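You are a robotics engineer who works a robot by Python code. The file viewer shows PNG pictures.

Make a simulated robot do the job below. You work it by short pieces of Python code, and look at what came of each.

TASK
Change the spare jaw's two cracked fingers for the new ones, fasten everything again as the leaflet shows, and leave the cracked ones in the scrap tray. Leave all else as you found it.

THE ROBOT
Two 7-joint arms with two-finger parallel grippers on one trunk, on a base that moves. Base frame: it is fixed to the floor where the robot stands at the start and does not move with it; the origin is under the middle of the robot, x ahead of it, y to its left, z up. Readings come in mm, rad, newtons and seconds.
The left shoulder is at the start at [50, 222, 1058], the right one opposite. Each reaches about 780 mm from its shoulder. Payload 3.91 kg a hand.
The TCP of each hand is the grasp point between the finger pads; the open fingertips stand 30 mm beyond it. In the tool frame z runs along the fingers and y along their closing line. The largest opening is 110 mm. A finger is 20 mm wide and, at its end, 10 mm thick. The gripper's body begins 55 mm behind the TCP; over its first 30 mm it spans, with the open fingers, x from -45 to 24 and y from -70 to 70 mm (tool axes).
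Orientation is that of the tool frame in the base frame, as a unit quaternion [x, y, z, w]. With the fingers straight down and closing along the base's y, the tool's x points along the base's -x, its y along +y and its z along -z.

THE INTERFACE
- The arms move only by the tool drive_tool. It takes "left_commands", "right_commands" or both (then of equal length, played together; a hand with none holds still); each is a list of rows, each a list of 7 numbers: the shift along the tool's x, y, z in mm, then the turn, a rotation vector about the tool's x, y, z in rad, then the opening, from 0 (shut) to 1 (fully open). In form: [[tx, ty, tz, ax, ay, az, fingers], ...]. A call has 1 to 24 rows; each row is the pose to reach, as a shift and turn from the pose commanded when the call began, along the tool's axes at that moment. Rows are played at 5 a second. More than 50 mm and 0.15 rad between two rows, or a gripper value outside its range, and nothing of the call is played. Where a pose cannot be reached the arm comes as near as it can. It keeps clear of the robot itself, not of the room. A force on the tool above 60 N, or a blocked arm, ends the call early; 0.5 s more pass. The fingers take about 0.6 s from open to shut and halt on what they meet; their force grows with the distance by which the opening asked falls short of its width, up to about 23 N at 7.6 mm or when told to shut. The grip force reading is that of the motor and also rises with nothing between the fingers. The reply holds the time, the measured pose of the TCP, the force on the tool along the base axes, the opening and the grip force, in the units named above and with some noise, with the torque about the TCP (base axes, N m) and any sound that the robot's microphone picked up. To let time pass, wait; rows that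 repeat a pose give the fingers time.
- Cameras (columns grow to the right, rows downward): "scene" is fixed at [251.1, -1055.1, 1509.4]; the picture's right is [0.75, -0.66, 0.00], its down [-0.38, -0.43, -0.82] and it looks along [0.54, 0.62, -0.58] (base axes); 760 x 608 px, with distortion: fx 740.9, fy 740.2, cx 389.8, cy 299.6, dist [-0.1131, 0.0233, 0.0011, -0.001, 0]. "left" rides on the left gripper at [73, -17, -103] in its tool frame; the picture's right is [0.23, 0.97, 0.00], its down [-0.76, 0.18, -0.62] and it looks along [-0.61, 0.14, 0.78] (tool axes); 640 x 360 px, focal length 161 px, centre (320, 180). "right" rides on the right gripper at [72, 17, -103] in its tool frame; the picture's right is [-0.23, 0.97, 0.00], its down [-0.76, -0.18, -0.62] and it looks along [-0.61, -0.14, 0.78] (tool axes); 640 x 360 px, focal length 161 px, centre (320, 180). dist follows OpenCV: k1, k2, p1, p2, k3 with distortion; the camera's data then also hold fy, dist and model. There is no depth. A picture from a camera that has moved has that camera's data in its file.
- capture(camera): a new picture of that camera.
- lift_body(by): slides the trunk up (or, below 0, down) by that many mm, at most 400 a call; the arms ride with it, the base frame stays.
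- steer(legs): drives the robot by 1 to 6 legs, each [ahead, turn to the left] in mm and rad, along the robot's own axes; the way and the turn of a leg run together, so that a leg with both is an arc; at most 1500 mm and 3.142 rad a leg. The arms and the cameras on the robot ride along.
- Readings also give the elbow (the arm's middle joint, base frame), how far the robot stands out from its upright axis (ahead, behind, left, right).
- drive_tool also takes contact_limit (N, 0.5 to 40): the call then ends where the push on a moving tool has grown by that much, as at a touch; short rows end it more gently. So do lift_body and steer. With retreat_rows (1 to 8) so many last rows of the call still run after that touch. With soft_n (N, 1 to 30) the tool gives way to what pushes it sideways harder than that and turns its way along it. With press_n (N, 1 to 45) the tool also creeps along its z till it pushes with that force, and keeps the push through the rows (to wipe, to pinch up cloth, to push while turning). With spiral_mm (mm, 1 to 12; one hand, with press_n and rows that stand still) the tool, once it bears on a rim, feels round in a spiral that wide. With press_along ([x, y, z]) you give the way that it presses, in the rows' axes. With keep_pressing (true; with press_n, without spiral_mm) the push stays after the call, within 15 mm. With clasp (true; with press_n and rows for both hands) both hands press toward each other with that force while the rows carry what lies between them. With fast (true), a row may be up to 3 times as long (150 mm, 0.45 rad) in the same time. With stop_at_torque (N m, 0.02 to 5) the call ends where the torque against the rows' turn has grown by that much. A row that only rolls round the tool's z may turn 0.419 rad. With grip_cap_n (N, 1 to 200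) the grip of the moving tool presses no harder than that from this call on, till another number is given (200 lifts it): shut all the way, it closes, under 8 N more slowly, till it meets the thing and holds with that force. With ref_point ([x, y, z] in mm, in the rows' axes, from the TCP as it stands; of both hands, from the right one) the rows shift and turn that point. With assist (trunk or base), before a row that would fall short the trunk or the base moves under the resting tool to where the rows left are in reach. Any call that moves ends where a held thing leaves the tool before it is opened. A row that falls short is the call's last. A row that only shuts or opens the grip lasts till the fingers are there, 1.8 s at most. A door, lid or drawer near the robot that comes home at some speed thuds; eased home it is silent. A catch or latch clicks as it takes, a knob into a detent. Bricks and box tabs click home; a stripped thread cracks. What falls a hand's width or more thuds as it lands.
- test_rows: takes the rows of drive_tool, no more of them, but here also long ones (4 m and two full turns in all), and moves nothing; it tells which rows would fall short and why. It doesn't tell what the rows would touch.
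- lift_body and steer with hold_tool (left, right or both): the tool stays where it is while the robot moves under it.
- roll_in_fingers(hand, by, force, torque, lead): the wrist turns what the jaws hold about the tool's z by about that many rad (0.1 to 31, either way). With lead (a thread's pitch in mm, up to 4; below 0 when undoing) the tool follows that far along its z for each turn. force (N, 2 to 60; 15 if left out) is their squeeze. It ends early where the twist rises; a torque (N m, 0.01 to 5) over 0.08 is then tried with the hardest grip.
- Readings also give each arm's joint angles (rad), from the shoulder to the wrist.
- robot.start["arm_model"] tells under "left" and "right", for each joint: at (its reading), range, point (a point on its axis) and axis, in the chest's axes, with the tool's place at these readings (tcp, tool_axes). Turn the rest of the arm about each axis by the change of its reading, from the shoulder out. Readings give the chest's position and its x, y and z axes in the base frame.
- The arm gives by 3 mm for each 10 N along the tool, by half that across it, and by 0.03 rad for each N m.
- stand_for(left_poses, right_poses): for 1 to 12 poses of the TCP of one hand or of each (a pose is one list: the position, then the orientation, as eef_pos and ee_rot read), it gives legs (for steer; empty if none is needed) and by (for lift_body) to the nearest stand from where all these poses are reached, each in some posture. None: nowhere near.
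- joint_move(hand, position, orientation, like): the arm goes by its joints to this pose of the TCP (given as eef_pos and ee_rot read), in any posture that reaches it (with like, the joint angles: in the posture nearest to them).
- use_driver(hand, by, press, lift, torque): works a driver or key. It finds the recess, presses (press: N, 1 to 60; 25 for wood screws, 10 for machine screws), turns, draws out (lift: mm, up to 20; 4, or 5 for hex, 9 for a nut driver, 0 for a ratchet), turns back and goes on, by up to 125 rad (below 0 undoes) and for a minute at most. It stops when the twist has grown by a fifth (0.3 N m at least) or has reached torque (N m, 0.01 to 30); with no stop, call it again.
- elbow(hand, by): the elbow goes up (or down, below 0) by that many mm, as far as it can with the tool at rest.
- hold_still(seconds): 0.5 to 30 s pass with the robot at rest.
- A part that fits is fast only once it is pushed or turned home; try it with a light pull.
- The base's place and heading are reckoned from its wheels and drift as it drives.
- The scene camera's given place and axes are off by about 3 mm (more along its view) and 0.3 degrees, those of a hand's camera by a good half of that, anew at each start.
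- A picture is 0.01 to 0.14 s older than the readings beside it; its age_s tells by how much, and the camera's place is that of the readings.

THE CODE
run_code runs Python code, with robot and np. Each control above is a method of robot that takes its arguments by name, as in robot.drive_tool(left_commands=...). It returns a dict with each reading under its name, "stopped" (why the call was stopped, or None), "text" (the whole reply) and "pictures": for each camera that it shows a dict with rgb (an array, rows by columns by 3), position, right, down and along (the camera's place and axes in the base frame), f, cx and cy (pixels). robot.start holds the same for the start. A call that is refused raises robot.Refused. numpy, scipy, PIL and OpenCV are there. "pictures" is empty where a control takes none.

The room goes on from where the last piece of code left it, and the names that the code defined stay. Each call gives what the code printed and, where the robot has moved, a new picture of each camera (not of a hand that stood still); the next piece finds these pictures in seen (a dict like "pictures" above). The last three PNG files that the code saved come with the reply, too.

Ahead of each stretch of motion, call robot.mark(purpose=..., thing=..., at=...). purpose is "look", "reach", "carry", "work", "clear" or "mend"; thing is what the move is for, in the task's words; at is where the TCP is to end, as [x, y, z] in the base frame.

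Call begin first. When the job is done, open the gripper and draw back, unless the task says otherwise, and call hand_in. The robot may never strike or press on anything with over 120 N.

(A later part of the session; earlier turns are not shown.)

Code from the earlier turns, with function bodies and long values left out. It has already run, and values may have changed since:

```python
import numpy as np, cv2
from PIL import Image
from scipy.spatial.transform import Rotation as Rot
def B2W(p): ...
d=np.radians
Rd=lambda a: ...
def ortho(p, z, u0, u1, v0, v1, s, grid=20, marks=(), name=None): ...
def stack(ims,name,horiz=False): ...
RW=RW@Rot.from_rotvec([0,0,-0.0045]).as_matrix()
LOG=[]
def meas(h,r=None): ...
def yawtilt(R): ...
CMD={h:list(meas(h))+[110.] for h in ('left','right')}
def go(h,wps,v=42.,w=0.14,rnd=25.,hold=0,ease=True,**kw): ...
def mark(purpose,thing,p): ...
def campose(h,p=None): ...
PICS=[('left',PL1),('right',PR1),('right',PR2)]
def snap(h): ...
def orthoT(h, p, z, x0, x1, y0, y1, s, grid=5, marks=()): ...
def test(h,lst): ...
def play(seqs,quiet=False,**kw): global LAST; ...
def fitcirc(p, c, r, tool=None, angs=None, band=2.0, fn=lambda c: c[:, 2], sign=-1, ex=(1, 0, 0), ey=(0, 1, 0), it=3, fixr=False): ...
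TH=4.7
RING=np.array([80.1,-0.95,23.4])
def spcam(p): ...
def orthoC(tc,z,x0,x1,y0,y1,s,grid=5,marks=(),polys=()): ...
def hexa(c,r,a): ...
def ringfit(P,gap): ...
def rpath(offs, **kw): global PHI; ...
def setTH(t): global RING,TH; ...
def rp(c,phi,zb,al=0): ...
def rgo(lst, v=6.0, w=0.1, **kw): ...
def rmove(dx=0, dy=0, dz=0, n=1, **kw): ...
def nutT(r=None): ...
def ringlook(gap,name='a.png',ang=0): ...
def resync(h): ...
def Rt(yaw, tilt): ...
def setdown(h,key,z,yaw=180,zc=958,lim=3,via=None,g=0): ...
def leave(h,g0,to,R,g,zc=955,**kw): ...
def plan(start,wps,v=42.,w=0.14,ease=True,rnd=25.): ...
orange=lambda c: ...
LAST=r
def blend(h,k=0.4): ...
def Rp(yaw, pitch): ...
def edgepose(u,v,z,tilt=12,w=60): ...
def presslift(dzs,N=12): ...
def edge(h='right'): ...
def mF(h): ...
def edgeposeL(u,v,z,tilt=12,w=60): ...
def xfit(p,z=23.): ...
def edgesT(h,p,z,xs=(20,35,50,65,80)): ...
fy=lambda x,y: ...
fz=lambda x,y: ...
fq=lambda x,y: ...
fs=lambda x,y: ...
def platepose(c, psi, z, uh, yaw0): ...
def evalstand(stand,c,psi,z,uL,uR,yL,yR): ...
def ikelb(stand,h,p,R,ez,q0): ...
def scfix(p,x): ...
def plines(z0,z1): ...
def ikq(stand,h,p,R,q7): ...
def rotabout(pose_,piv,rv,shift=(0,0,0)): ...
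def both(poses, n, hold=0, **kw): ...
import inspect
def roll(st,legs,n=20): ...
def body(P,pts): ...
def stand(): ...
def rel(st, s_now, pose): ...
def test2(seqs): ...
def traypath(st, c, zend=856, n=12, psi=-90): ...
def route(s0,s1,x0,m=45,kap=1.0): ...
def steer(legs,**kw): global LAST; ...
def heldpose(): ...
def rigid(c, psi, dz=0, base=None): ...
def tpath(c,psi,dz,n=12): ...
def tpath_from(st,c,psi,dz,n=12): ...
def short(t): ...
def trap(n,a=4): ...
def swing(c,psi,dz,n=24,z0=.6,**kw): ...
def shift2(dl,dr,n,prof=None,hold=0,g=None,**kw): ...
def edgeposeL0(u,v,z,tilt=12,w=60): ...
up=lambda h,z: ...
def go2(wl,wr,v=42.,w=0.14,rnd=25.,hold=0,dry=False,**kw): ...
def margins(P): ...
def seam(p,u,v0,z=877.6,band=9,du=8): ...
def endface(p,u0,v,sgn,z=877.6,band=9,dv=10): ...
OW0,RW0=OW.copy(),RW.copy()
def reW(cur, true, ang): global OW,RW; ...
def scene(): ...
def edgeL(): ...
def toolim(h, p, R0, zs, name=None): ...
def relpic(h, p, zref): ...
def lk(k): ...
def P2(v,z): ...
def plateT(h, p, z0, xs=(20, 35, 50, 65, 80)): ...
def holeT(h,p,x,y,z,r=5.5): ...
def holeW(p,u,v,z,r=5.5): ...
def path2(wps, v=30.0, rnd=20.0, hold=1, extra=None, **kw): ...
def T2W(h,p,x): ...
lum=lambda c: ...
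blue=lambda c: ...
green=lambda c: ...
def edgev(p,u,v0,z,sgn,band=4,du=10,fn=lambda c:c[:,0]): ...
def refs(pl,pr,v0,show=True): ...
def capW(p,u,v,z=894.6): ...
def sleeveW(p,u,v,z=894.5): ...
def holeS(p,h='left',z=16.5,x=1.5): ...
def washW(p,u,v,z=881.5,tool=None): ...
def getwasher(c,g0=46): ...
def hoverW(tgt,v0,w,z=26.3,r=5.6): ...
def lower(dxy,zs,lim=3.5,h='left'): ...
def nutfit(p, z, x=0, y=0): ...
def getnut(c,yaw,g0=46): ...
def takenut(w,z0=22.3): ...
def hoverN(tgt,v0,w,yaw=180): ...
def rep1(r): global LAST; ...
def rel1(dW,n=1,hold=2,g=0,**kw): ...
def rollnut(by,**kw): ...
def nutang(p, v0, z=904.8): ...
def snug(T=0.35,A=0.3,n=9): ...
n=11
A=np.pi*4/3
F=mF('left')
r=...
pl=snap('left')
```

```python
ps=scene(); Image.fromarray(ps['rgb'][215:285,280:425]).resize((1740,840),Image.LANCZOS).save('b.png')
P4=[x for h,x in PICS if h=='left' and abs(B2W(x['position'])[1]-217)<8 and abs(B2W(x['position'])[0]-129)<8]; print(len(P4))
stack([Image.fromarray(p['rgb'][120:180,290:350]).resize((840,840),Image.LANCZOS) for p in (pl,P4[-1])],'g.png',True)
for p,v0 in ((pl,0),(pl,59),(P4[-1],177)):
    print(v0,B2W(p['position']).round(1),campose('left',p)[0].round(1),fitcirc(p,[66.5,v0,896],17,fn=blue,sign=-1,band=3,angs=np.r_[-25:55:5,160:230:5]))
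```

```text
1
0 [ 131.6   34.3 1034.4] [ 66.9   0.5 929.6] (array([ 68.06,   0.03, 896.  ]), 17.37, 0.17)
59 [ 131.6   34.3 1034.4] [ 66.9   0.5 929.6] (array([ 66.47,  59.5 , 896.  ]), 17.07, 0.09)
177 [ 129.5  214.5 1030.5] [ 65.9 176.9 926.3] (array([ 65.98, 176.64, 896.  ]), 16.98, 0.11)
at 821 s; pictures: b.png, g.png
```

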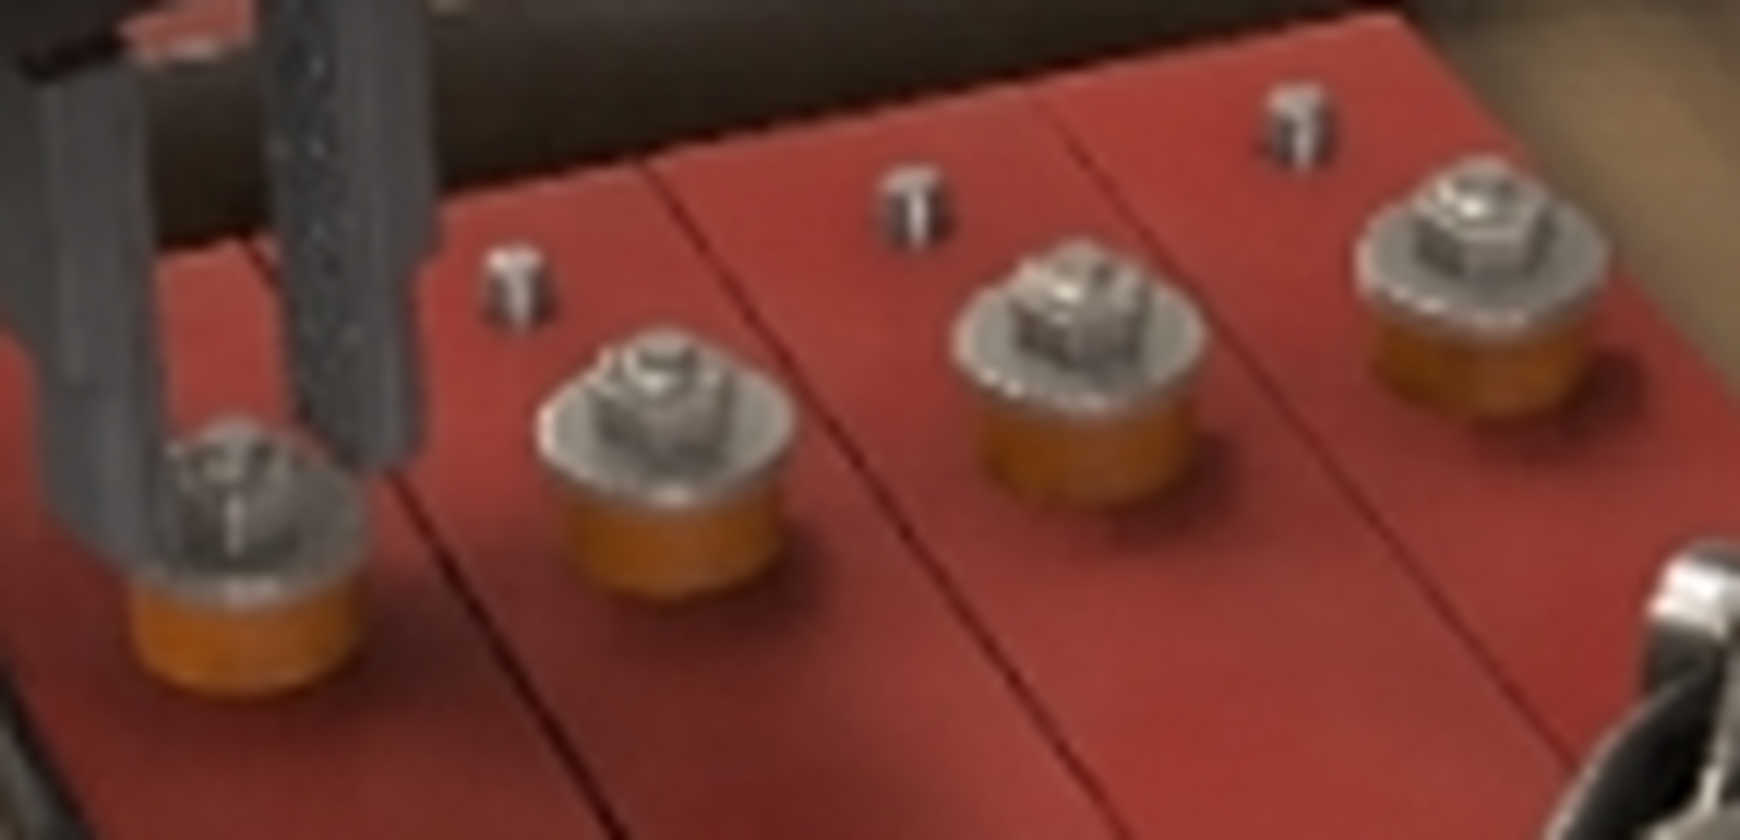

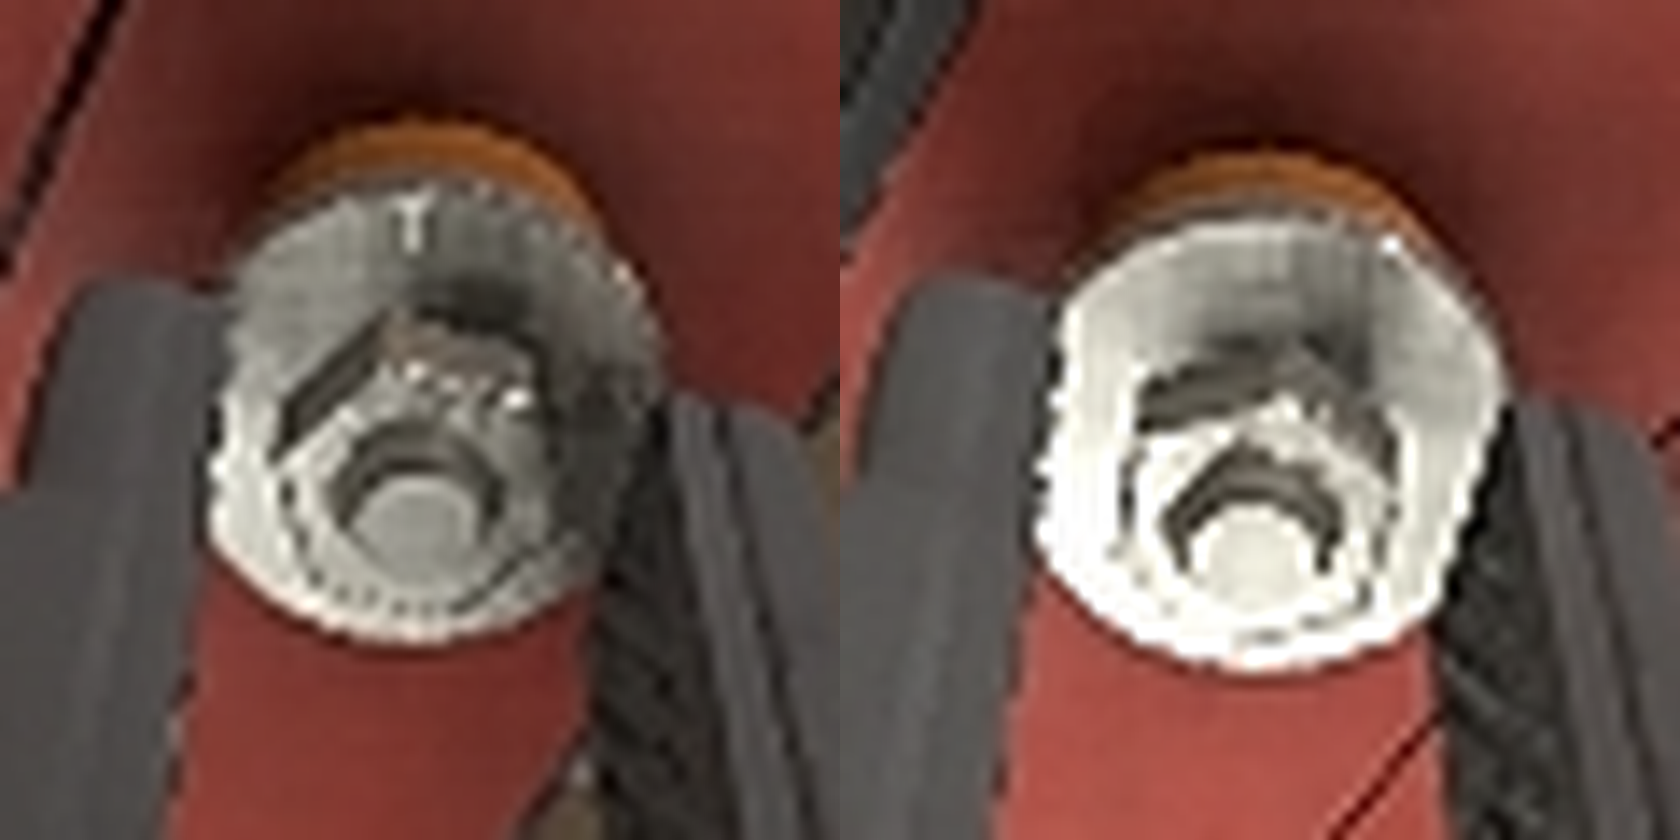

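```python
print(RING,TH if 'TH' in globals() else None)
for r in LOG:
    if 33<r['time']<44.1 or 69<r['time']<80:
        p=RW0.T@(np.array(r['right_eef_pos'])-OW0); R=RW0.T@Rot.from_quat(r['right_ee_rot']).as_matrix()
        print(r['time'],p.round(1),np.round(yawtilt(R),1),r['right_width'],np.round(r['right_force'],1))
pr=snap('right'); ortho(pr,826,610,720,-40,190,5,10,name='g.png')
```

```text
[79.82 -1.   18.82] 8.0
33.8 [648.   77.  887.8] [172.8  -0.4   0.1] 42.2 [-0.2  0.4 -0.1]
35.1 [654.7  77.6 856.4] [172.3   0.    0. ] 36.2 [-0.1 -0.6  0.2]
36.6 [654.8  77.3 850.3] [172.3   0.    0. ] 36.2 [-0.8  0.3  0. ]
37.5 [654.8  77.3 850.4] [172.3   0.    0. ] 17.0 [-0.6  0.5  0.5]
41.4 [102.7 -69.5 942.6] [209.7  -0.1   0.5] 17.0 [-0.4 -0.7 -0.6]
42.0 [108.  -69.3 937.3] [209.7  -0.1   0.5] 17.0 [ 0.3  0.1 -0.8]
43.7 [108.  -69.2 927.9] [209.7  -0.1   0.6] 17.0 [-0.1 -0.6 -0.1]
69.3 [142.2 155.2 938.1] [252.9   0.6   0.1] 17.0 [-0.7  0.5 -1.8]
73.0 [655.2  81.1 859.8] [172.4  -1.1  -7.9] 17.0 [ 0.1 -0.7 -1.3]
74.1 [654.3  83.2 852.9] [172.4  -1.1  -7.8] 17.0 [ 0.3  0.8 -1.5]
74.4 [654.4  82.1 851.4] [172.5  -1.2  -7.8] 17.0 [0.2 0.9 2.4]
75.4 [654.6  82.2 851.4] [172.4  -1.1  -7.8] 36.0 [-0.2 -0.2 -1.1]
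77.9 [528.5   9.8 973.7] [180.  -11.9  -0.1] 60.2 [ 0.3 -0.6  0.2]
79.4 [528.6   9.7 973.5] [180.  -11.8  -0.1] 60.2 [ 0.2 -0.4 -0.2]
at 821 s; pictures: g.png
```

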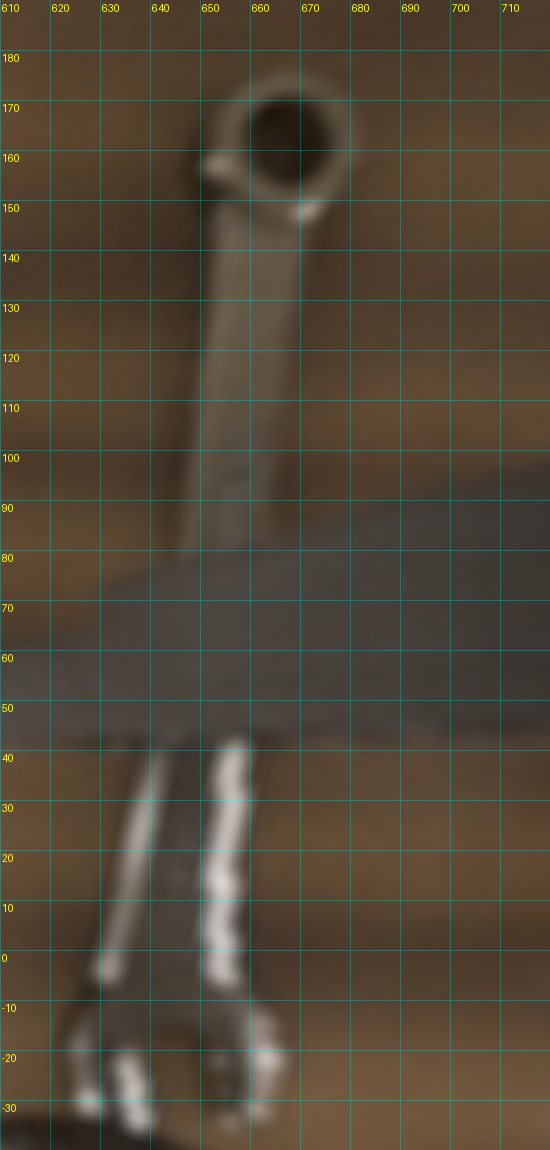

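```python
setTH(0)
resync('left'); resync('right')
mark('reach','spanner',[656,82.5,851])
pL=CMD['left'][0].copy(); CMD['left'][2]=26.3
wl=[(pL+[0,0,35],None,26.3),([-150,10,1000],Rd(105),60)]
wr=[([650,78,900],Rd(172.3),36),([656,82.5,858],)]
print(go2(wl,wr,dry=True))
r=go2(wl,wr,v=36,rnd=16,hold=1)
pr=snap('right'); orthoT('right',pr,858-828,-30,105,-40,40,7,10)[0].save('g.png')
```

```text
(15, 'every row is in reach')
left: p[-149.91   11.86  999.79] yt[104.88   0.21  -0.03] F[-0.1  1.  -0.1] T[-0.02 -0.02  0.  ] w60.1 g0.1 | cmd[-150.   10. 1000.]
right: p[656.67  83.66 857.84] yt[172.3   -0.17   0.  ] F[-0.  -0.5 -0.4] T[ 0.01  0.03 -0.01] w36.5 g0.0 | cmd[656.   82.5 858. ]
  t 824.0  ['stops so far: 2']
at 824 s; pictures: scene, right, left, g.png
```

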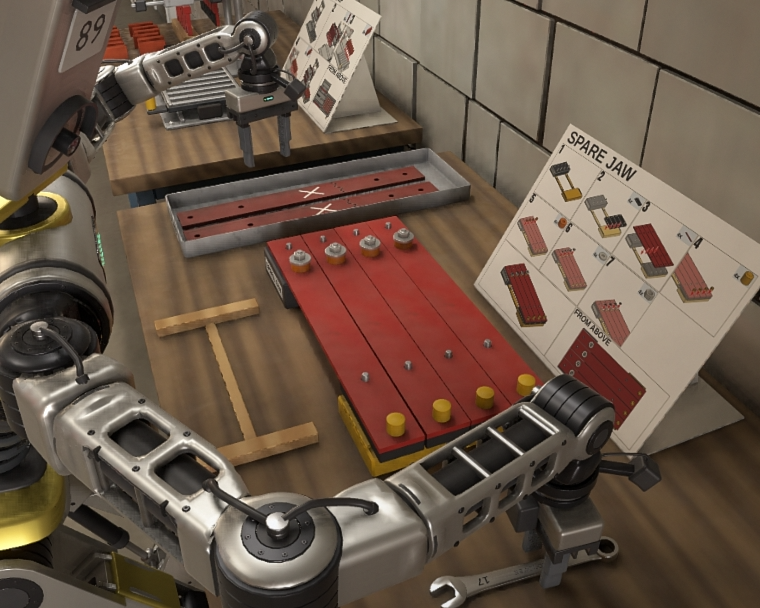

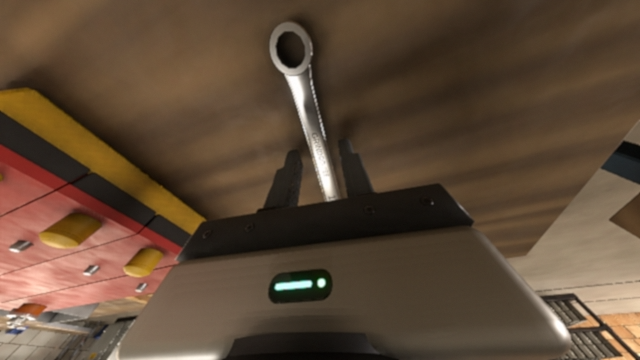

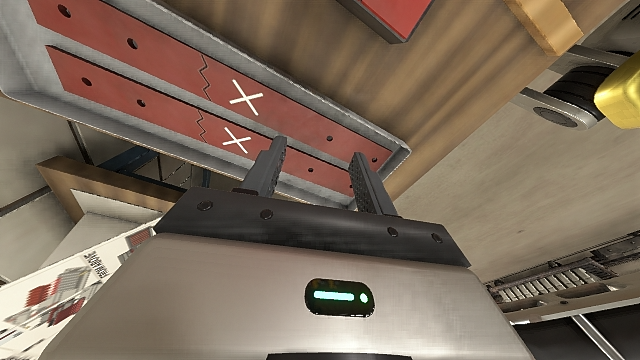

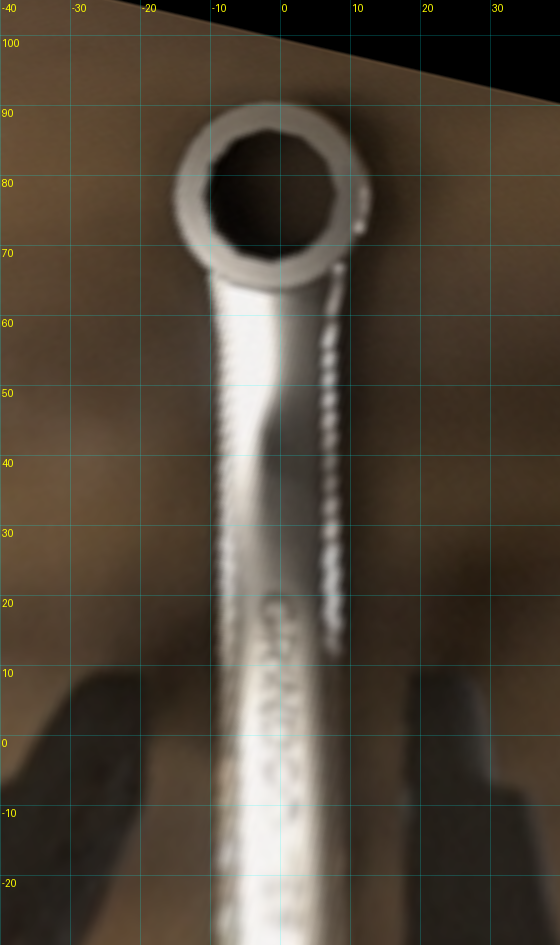

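```python
R=CMD['right'][1]; p=CMD['right'][0]+R@np.array([-2.7,-0.2,0])
r=play({'right':[(p+[0,0,-z],R,36) for z in (2.5,5,7,9)]},contact_limit=2.5)
r=play({'right':[(CMD['right'][0]+[0,0,0.4],R,0)]})
SPHOME=[CMD['right'][0].copy(),R.copy(),campose('right')[0].copy(),meas('right')[0].copy()]
pr=snap('right'); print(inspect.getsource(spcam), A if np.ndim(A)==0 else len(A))
rc=fitcirc(pr,[79.9,-1,20+2.4],13.5,tool='right',fn=lum,sign=-1,band=1.5,angs=np.r_[-120:121:6]); print(rc)
ri=fitcirc(pr,[79.9,-1,20+2.4],9.4,tool='right',fn=lum,sign=1,band=1.5); print(ri)
print(test('right',[rp((66,177),40,935,8),rp((66,177),40,902,8),rp((66,177),60,897,0),rp((66,0),18,915,8),rp((66,0),18,902,8),rp((66,0),45,897,0)]))
```

```text
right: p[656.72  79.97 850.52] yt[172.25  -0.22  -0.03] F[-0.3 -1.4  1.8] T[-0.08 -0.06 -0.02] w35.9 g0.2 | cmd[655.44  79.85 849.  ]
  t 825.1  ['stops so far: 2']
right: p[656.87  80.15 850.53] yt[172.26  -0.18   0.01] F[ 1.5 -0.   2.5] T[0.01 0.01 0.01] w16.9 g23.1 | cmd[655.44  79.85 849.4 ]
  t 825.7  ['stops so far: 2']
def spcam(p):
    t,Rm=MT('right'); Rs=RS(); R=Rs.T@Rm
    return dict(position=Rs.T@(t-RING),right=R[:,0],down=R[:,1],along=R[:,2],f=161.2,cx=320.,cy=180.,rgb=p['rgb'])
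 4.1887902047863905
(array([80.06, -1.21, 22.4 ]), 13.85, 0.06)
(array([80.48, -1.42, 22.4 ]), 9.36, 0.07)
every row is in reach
at 826 s; pictures: scene, right
```

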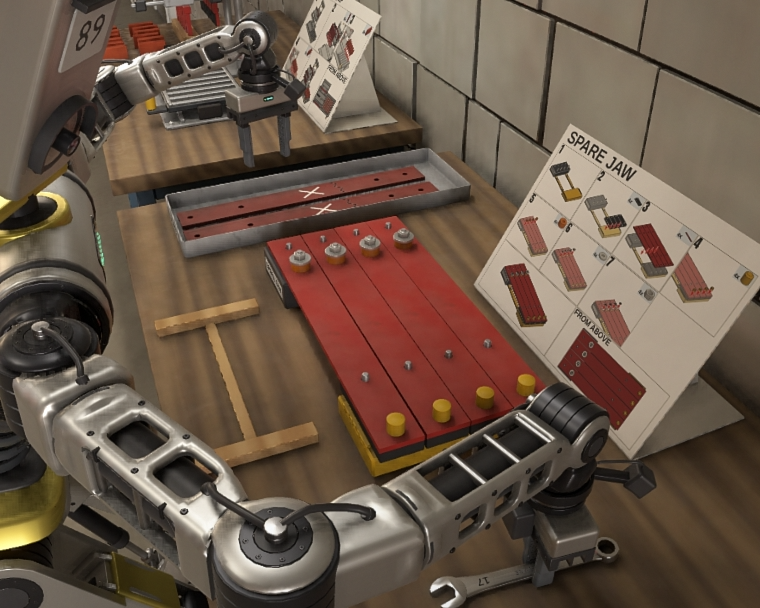

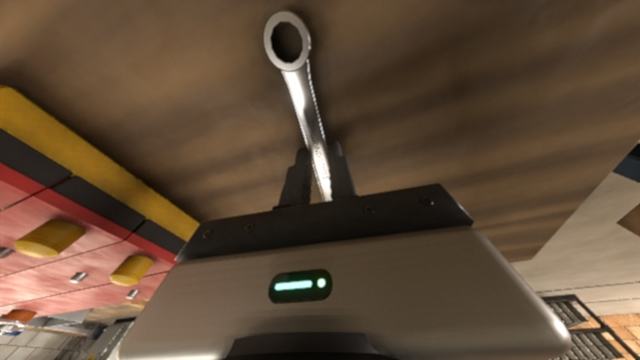

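```python
A=np.r_[-120:121:6]
mark('carry','spanner',rp((66,177),40,897,0)[0])
blend('right',0.8); p=CMD['right'][0].copy(); T=rp((66,177),40,912,5)
r=go('right',[(p+[0,0,60],),([520,95,958],Rd(190)),(T[0]+[40,0,22],T[1]),(T[0]+[0,0,14],),(T[0],)],v=40,rnd=14,hold=1)
def look2(zb,ang=0,name='g.png'):
    P=snap('right'); tc=spcam(P); c0=(meas('right')[0]+campose('right')[0])/2+campose('right')[1]@RING
    gn=c0[2]-903.3+2.4; gs=c0[2]-907.3+2.4
    rc=fitcirc(tc,[0.1,-0.2,-7.6],13.8,'raw',A,band=1.2,it=2,fn=lum,sign=0)
    print('ring bottom',c0.round(1),'ring top',rc)
    stack([orthoC(tc,-7.6,-18,18,-18,18,16,marks=[(*rc[0][:2],rc[1])]),orthoC(tc,gs,-18,18,-18,18,16,marks=[(0.2,-0.3,4)]),orthoC(tc,gn,-18,18,-18,18,16,polys=[hexa(np.array([0.2,-0.3,0]),9.8,ang)])],name,True)
    return tc,gs,gn
tc,gs,gn=look2(912)
```

```text
right: p[128.98 123.67 936.58] yt[230.21  -3.98   3.45] F[ 0.4 -0.8 -1.3] T[0.02 0.05 0.02] w16.9 g23.1 | cmd[129.62 124.92 934.92]
  t 829.6  ['stops so far: 2']
ring bottom [ 65.1 175.6 914.1] ring top (array([ 0.56, -0.51, -7.6 ]), 13.56, 0.06)
at 830 s; pictures: scene, right, g.png
```

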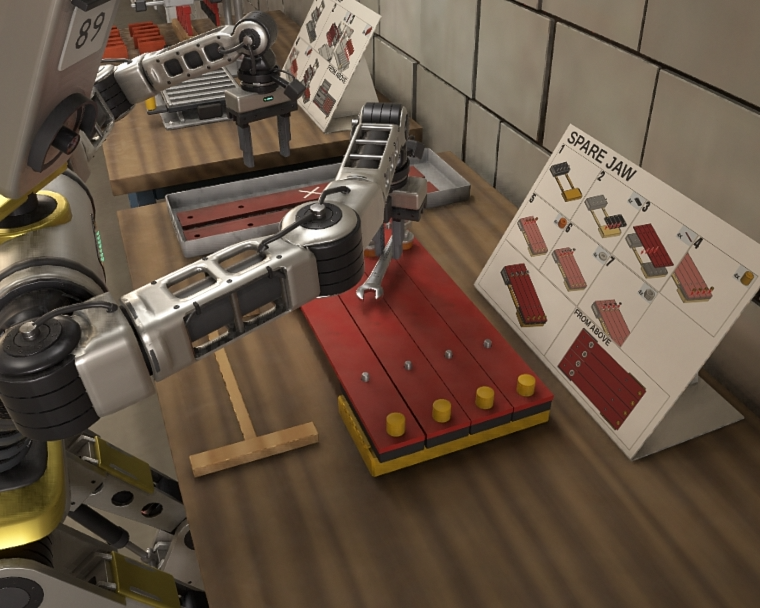

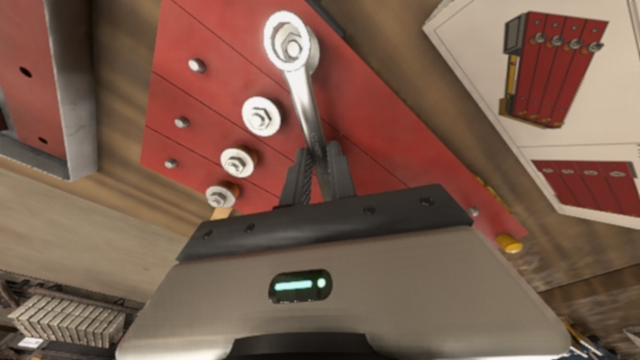

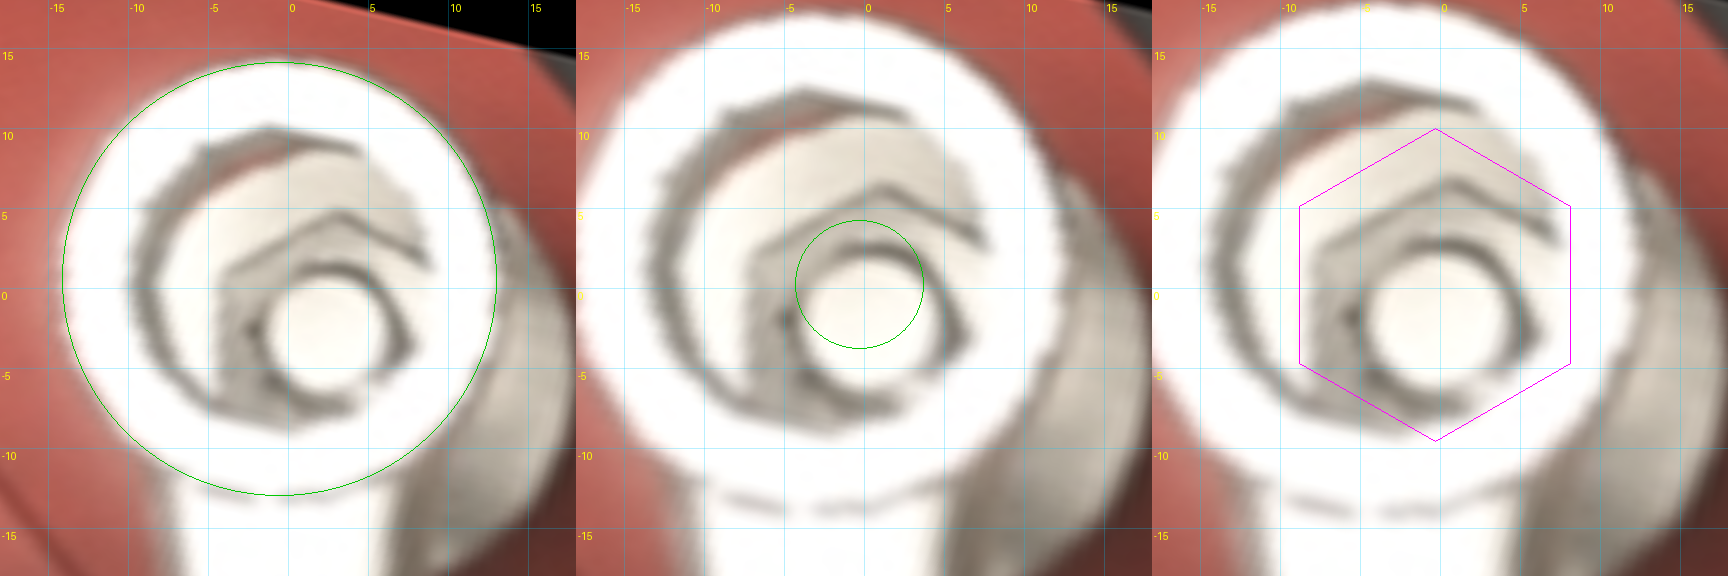

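```python
mark('work','nut',rp((66,177),50,897,0)[0])
p,R=CMD['right'][0],CMD['right'][1]; Rl=Rd(230.2)
r=play({'right':[(p+Rl@np.array([-2.1*min(1,k*2.5),0.85*min(1,k*2.5),11.3*k]),R,0) for k in (0.2,0.45,0.7,0.87,1,1)]},contact_limit=2.5)
tc,gs,gn=look2(903)
```

```text
right: p[131.79 123.98 924.69] yt[230.24  -4.06   3.48] F[-1.8 -0.4 -0.2] T[0.03 0.07 0.06] w16.9 g23.1 | cmd[131.78 124.23 923.62]
  t 831.0  ['stops so far: 2']
ring bottom [ 67.9 175.9 902.3] ring top (array([ 0.5 , -0.51, -7.6 ]), 13.61, 0.06)
at 831 s; pictures: scene, right, g.png
```

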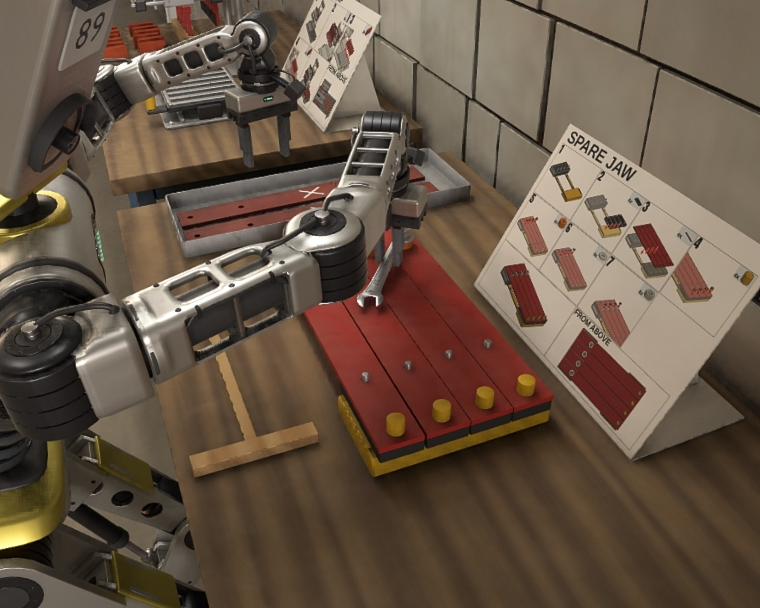

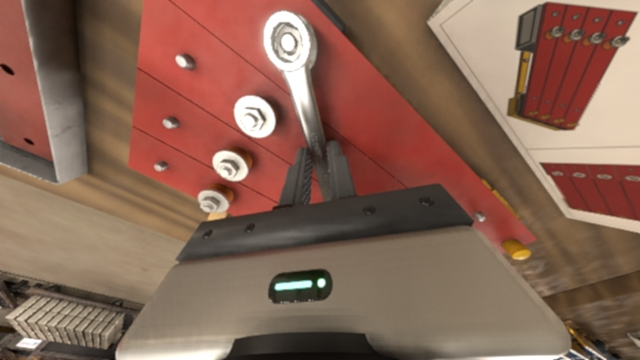

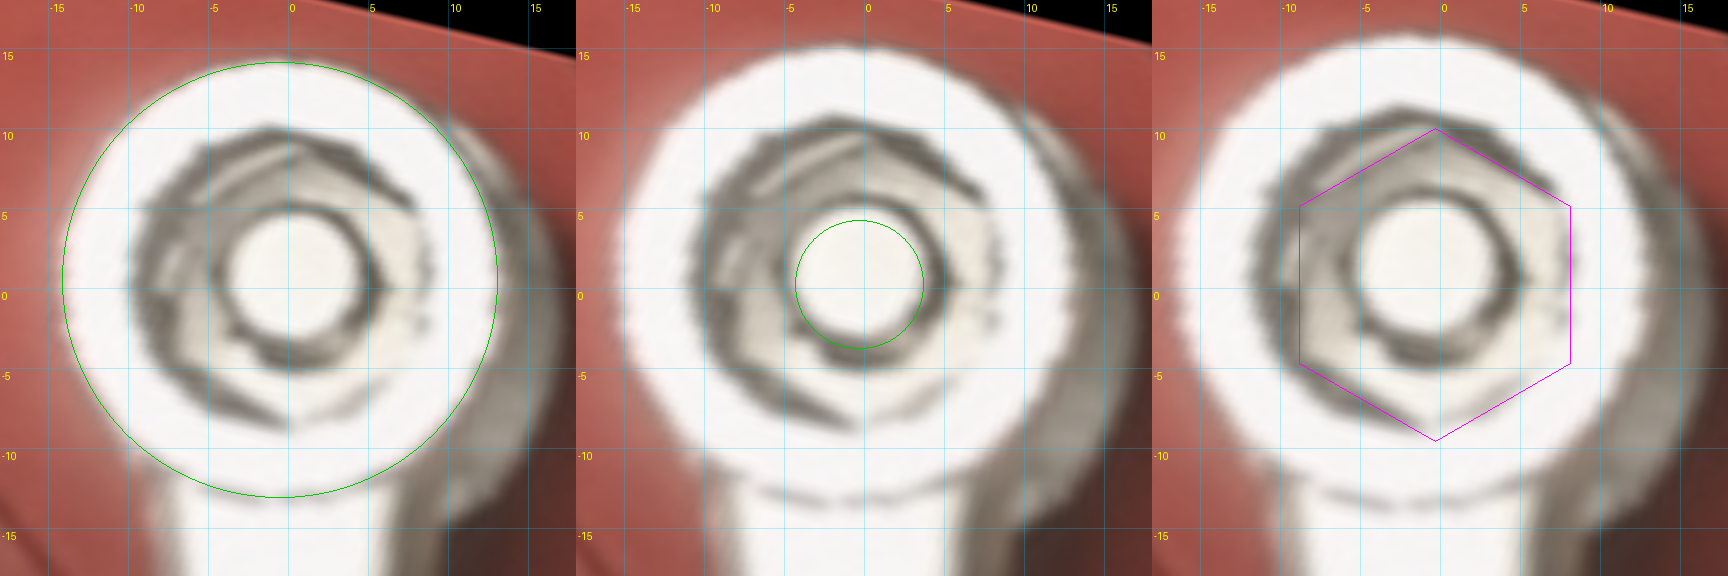

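```python
def seat(dz,dal,dx=0.,dy=0.,n=5,**kw):
    p,R=CMD['right'][0],CMD['right'][1]; c=p+R@RING; Rl=Rd(yawtilt(R)[0]); seq=[]
    for k in list(np.arange(1,n+1)/n)+[1.]:
        Rk=R@Rot.from_rotvec([0,d(dal)*k,0]).as_matrix(); seq.append((c+Rl@np.array([dx*min(1,2*k),dy*min(1,2*k),dz*k])-Rk@RING,Rk,0))
    return play({'right':seq},**kw)
r=seat(5.3,-4.7,dx=0.6,contact_limit=4)
tc,gs,gn=look2(897); print(nutT())
```

```text
right: p[128.75 125.4  925.94] yt[230.03  -0.46   0.26] F[ 0.6 -0.5 -1.2] T[-0.01  0.01  0.04] w16.9 g23.0 | cmd[128.75 125.4  925.94]
  t 832.9 STOP: stopped in row 6 (right hand): the force on the tool changed by as much as was asked; the commanded pose now lies on the row's line, as far along as t ['stops so far: 2']
ring bottom [ 66.6 176.1 896.7] ring top (array([ 0.4, -1. , -7.6]), 13.93, 0.06)
(0.04, np.float64(230.0))
at 833 s; pictures: scene, right, g.png
```

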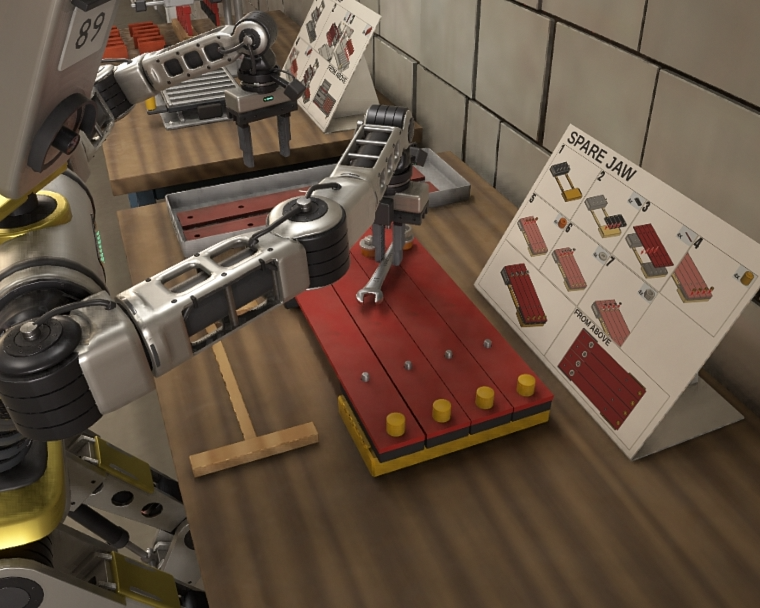

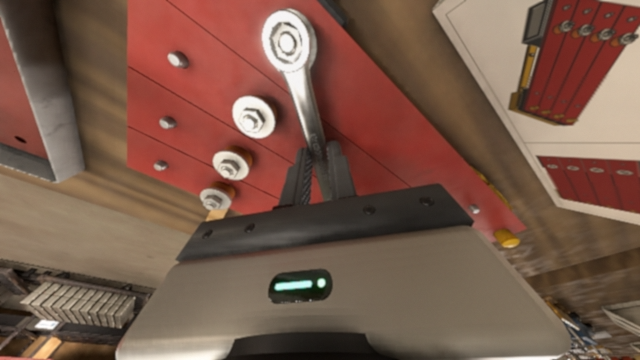

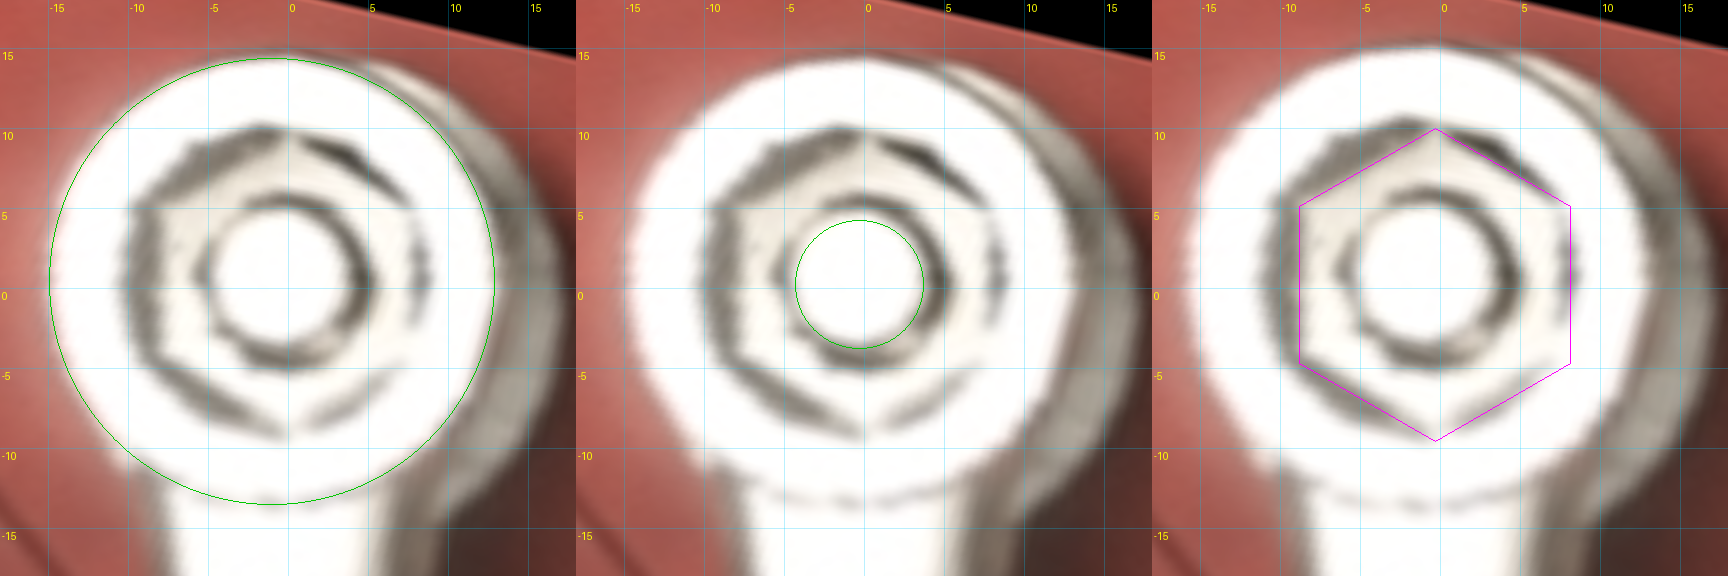

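```python
def tq():
    F=mF('right')-np.array([0,0,-1.2]); T=RW.T@np.array(LAST['right_ft_torque']); a=CMD['right'][1]@RING/1000
    return round(float((T-np.cross(a,F))[2]),2)
def turn(dphi,n=2,hold=3):
    p,R=CMD['right'][0],CMD['right'][1]; c=p+R@(RING+[0.4,-0.5,0]); seq=[]
    for k in list(np.arange(1,n+1)/n)+[1.]*hold:
        seq.append((*rotabout((p,R),c,[0,0,-d(dphi)*k]),0))
    r=play({'right':seq},quiet=True); pm=(meas('right')[0]+campose('right')[0])/2
    print('phi cmd %.1f'%(270-yawtilt(CMD['right'][1])[0]),'hand %.1f'%(270-yawtilt(campose('right')[1])[0]),'pos',pm.round(1),'F',mF('right'),'Tz',round(float((RW.T@np.array(LAST['right_ft_torque']))[2]),2),'torque',tq(),[l for l in r['text'].split('\n') if l.startswith('heard')],r['stopped'] or '')
    return tq()
def tighten(goal=0.45,maxphi=22):
    tot=0; t=0
    while tot<maxphi:
        st=4 if t<0.2 else 2
        t=turn(st); tot+=st
        if t>=goal-0.02 or LAST['stopped']: break
    return tot
tot=tighten()
tc,gs,gn=look2(897)
```

```text
phi cmd 44.0 hand 44.2 pos [125.5 120.1 925.5] F [ 0.7 -1.  -1.9] Tz 0.06 torque 0.04 [] 
phi cmd 48.0 hand 47.5 pos [122.7 116.9 926.2] F [ 1.2  0.9 -0.4] Tz 0.34 torque 0.46 [] 
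ring bottom [ 68.  175.4 896.7] ring top (array([ 0.32, -1.5 , -7.6 ]), 13.9, 0.07)
at 835 s; pictures: scene, right, g.png
```

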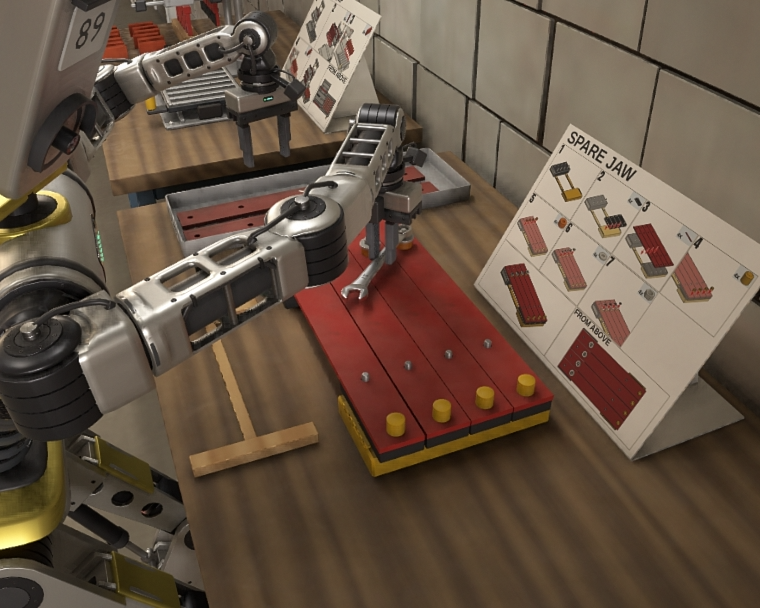

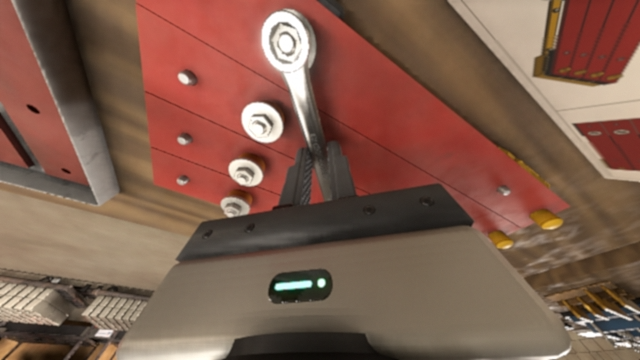

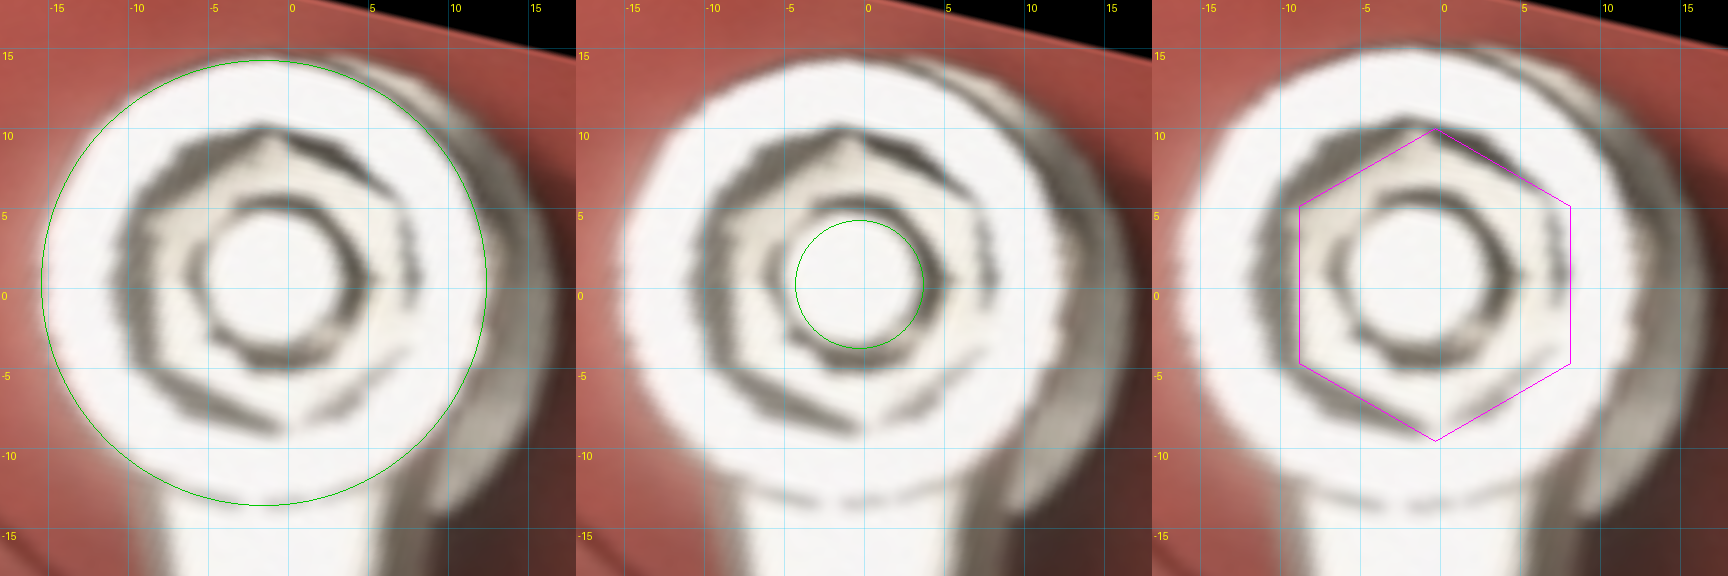

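```python
t=turn(1.2,1,4)
tc,gs,gn=look2(897)
```

```text
phi cmd 49.2 hand 49.0 pos [121.1 116.  926.4] F [2.1 1.8 0.1] Tz 0.24 torque 0.46 [] 
ring bottom [ 67.8 175.9 897.1] ring top (array([ 0.34, -1.82, -7.6 ]), 13.89, 0.07)
at 836 s; pictures: scene, g.png
```

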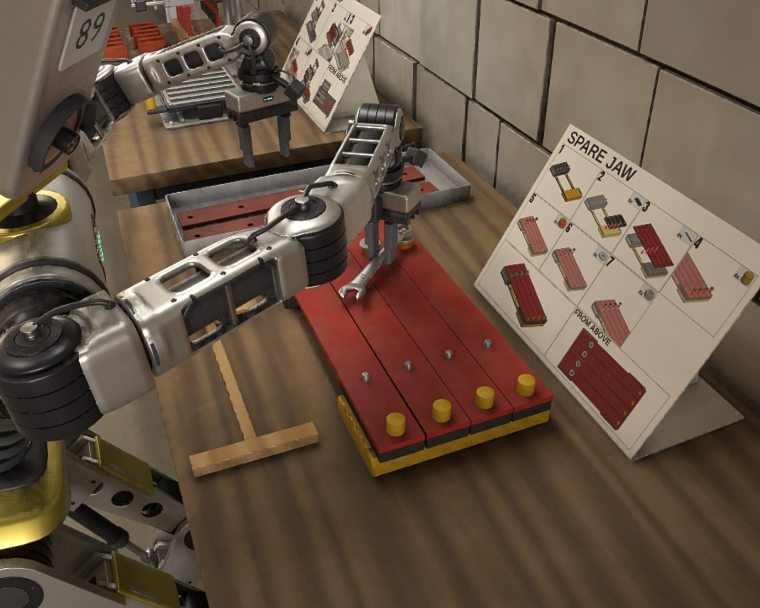

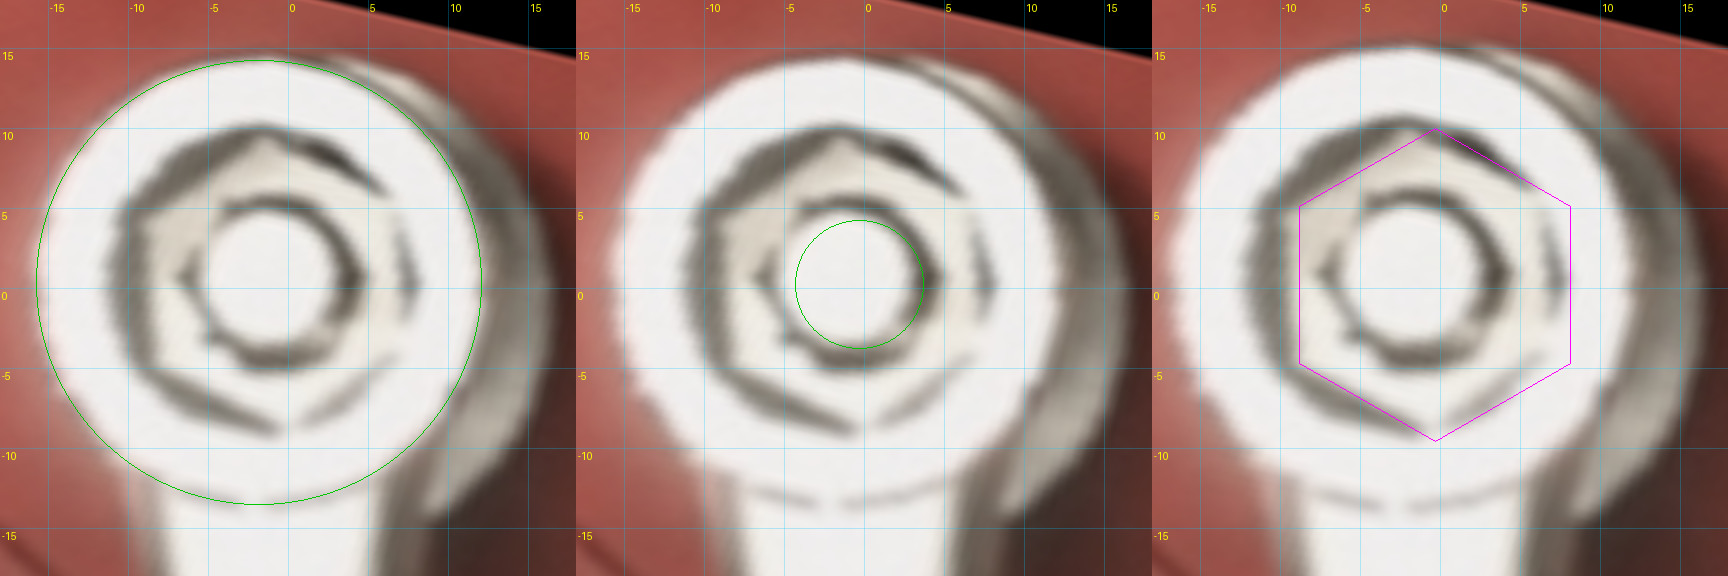

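```python
setTH(2.1)
p,R=CMD['right'][0],CMD['right'][1]; c=p+R@(RING+[0.4,-0.5,0]); q=rotabout((p,R),c,[0,0,d(4.5)])
mark('clear','nut',q[0]+[0,0,20])
r=play({'right':[(*rotabout((p,R),c,[0,0,d(2.5)]),0),(*q,0),(*q,0)]+[(q[0]+[0,0,z],q[1],0) for z in (2.5,6,11,16)]},contact_limit=6)
if not r['stopped']:
    blend('right',0.6); p=CMD['right'][0].copy(); T=rp((66.3,0),18,912,5)
    mark('carry','spanner',rp((66.3,0),25,897,0)[0])
    r=go('right',[(p+[0,0,9],),(T[0]+[0,0,15],T[1]),(T[0],)],v=30,rnd=10,hold=1)
    tc,gs,gn=look2(912)
```

```text
right: p[125.31 120.96 941.91] yt[225.21  -0.61   0.16] F[ 0.1  0.3 -1.2] T[0.02 0.02 0.01] w16.8 g23.1 | cmd[124.4  120.44 941.94]
  t 837.9  ['stops so far: 2']
right: p[145.66 -24.09 934.98] yt[251.9   -2.86   0.92] F[ 0.9  0.2 -2.3] T[0. 0. 0.] w16.8 g23.2 | cmd[143.93 -24.17 934.98]
  t 839.7  ['stops so far: 2']
ring bottom [ 68.    0.2 912.1] ring top (array([ 0.29, -0.34, -7.6 ]), 13.49, 0.06)
at 840 s; pictures: scene, right, g.png
```

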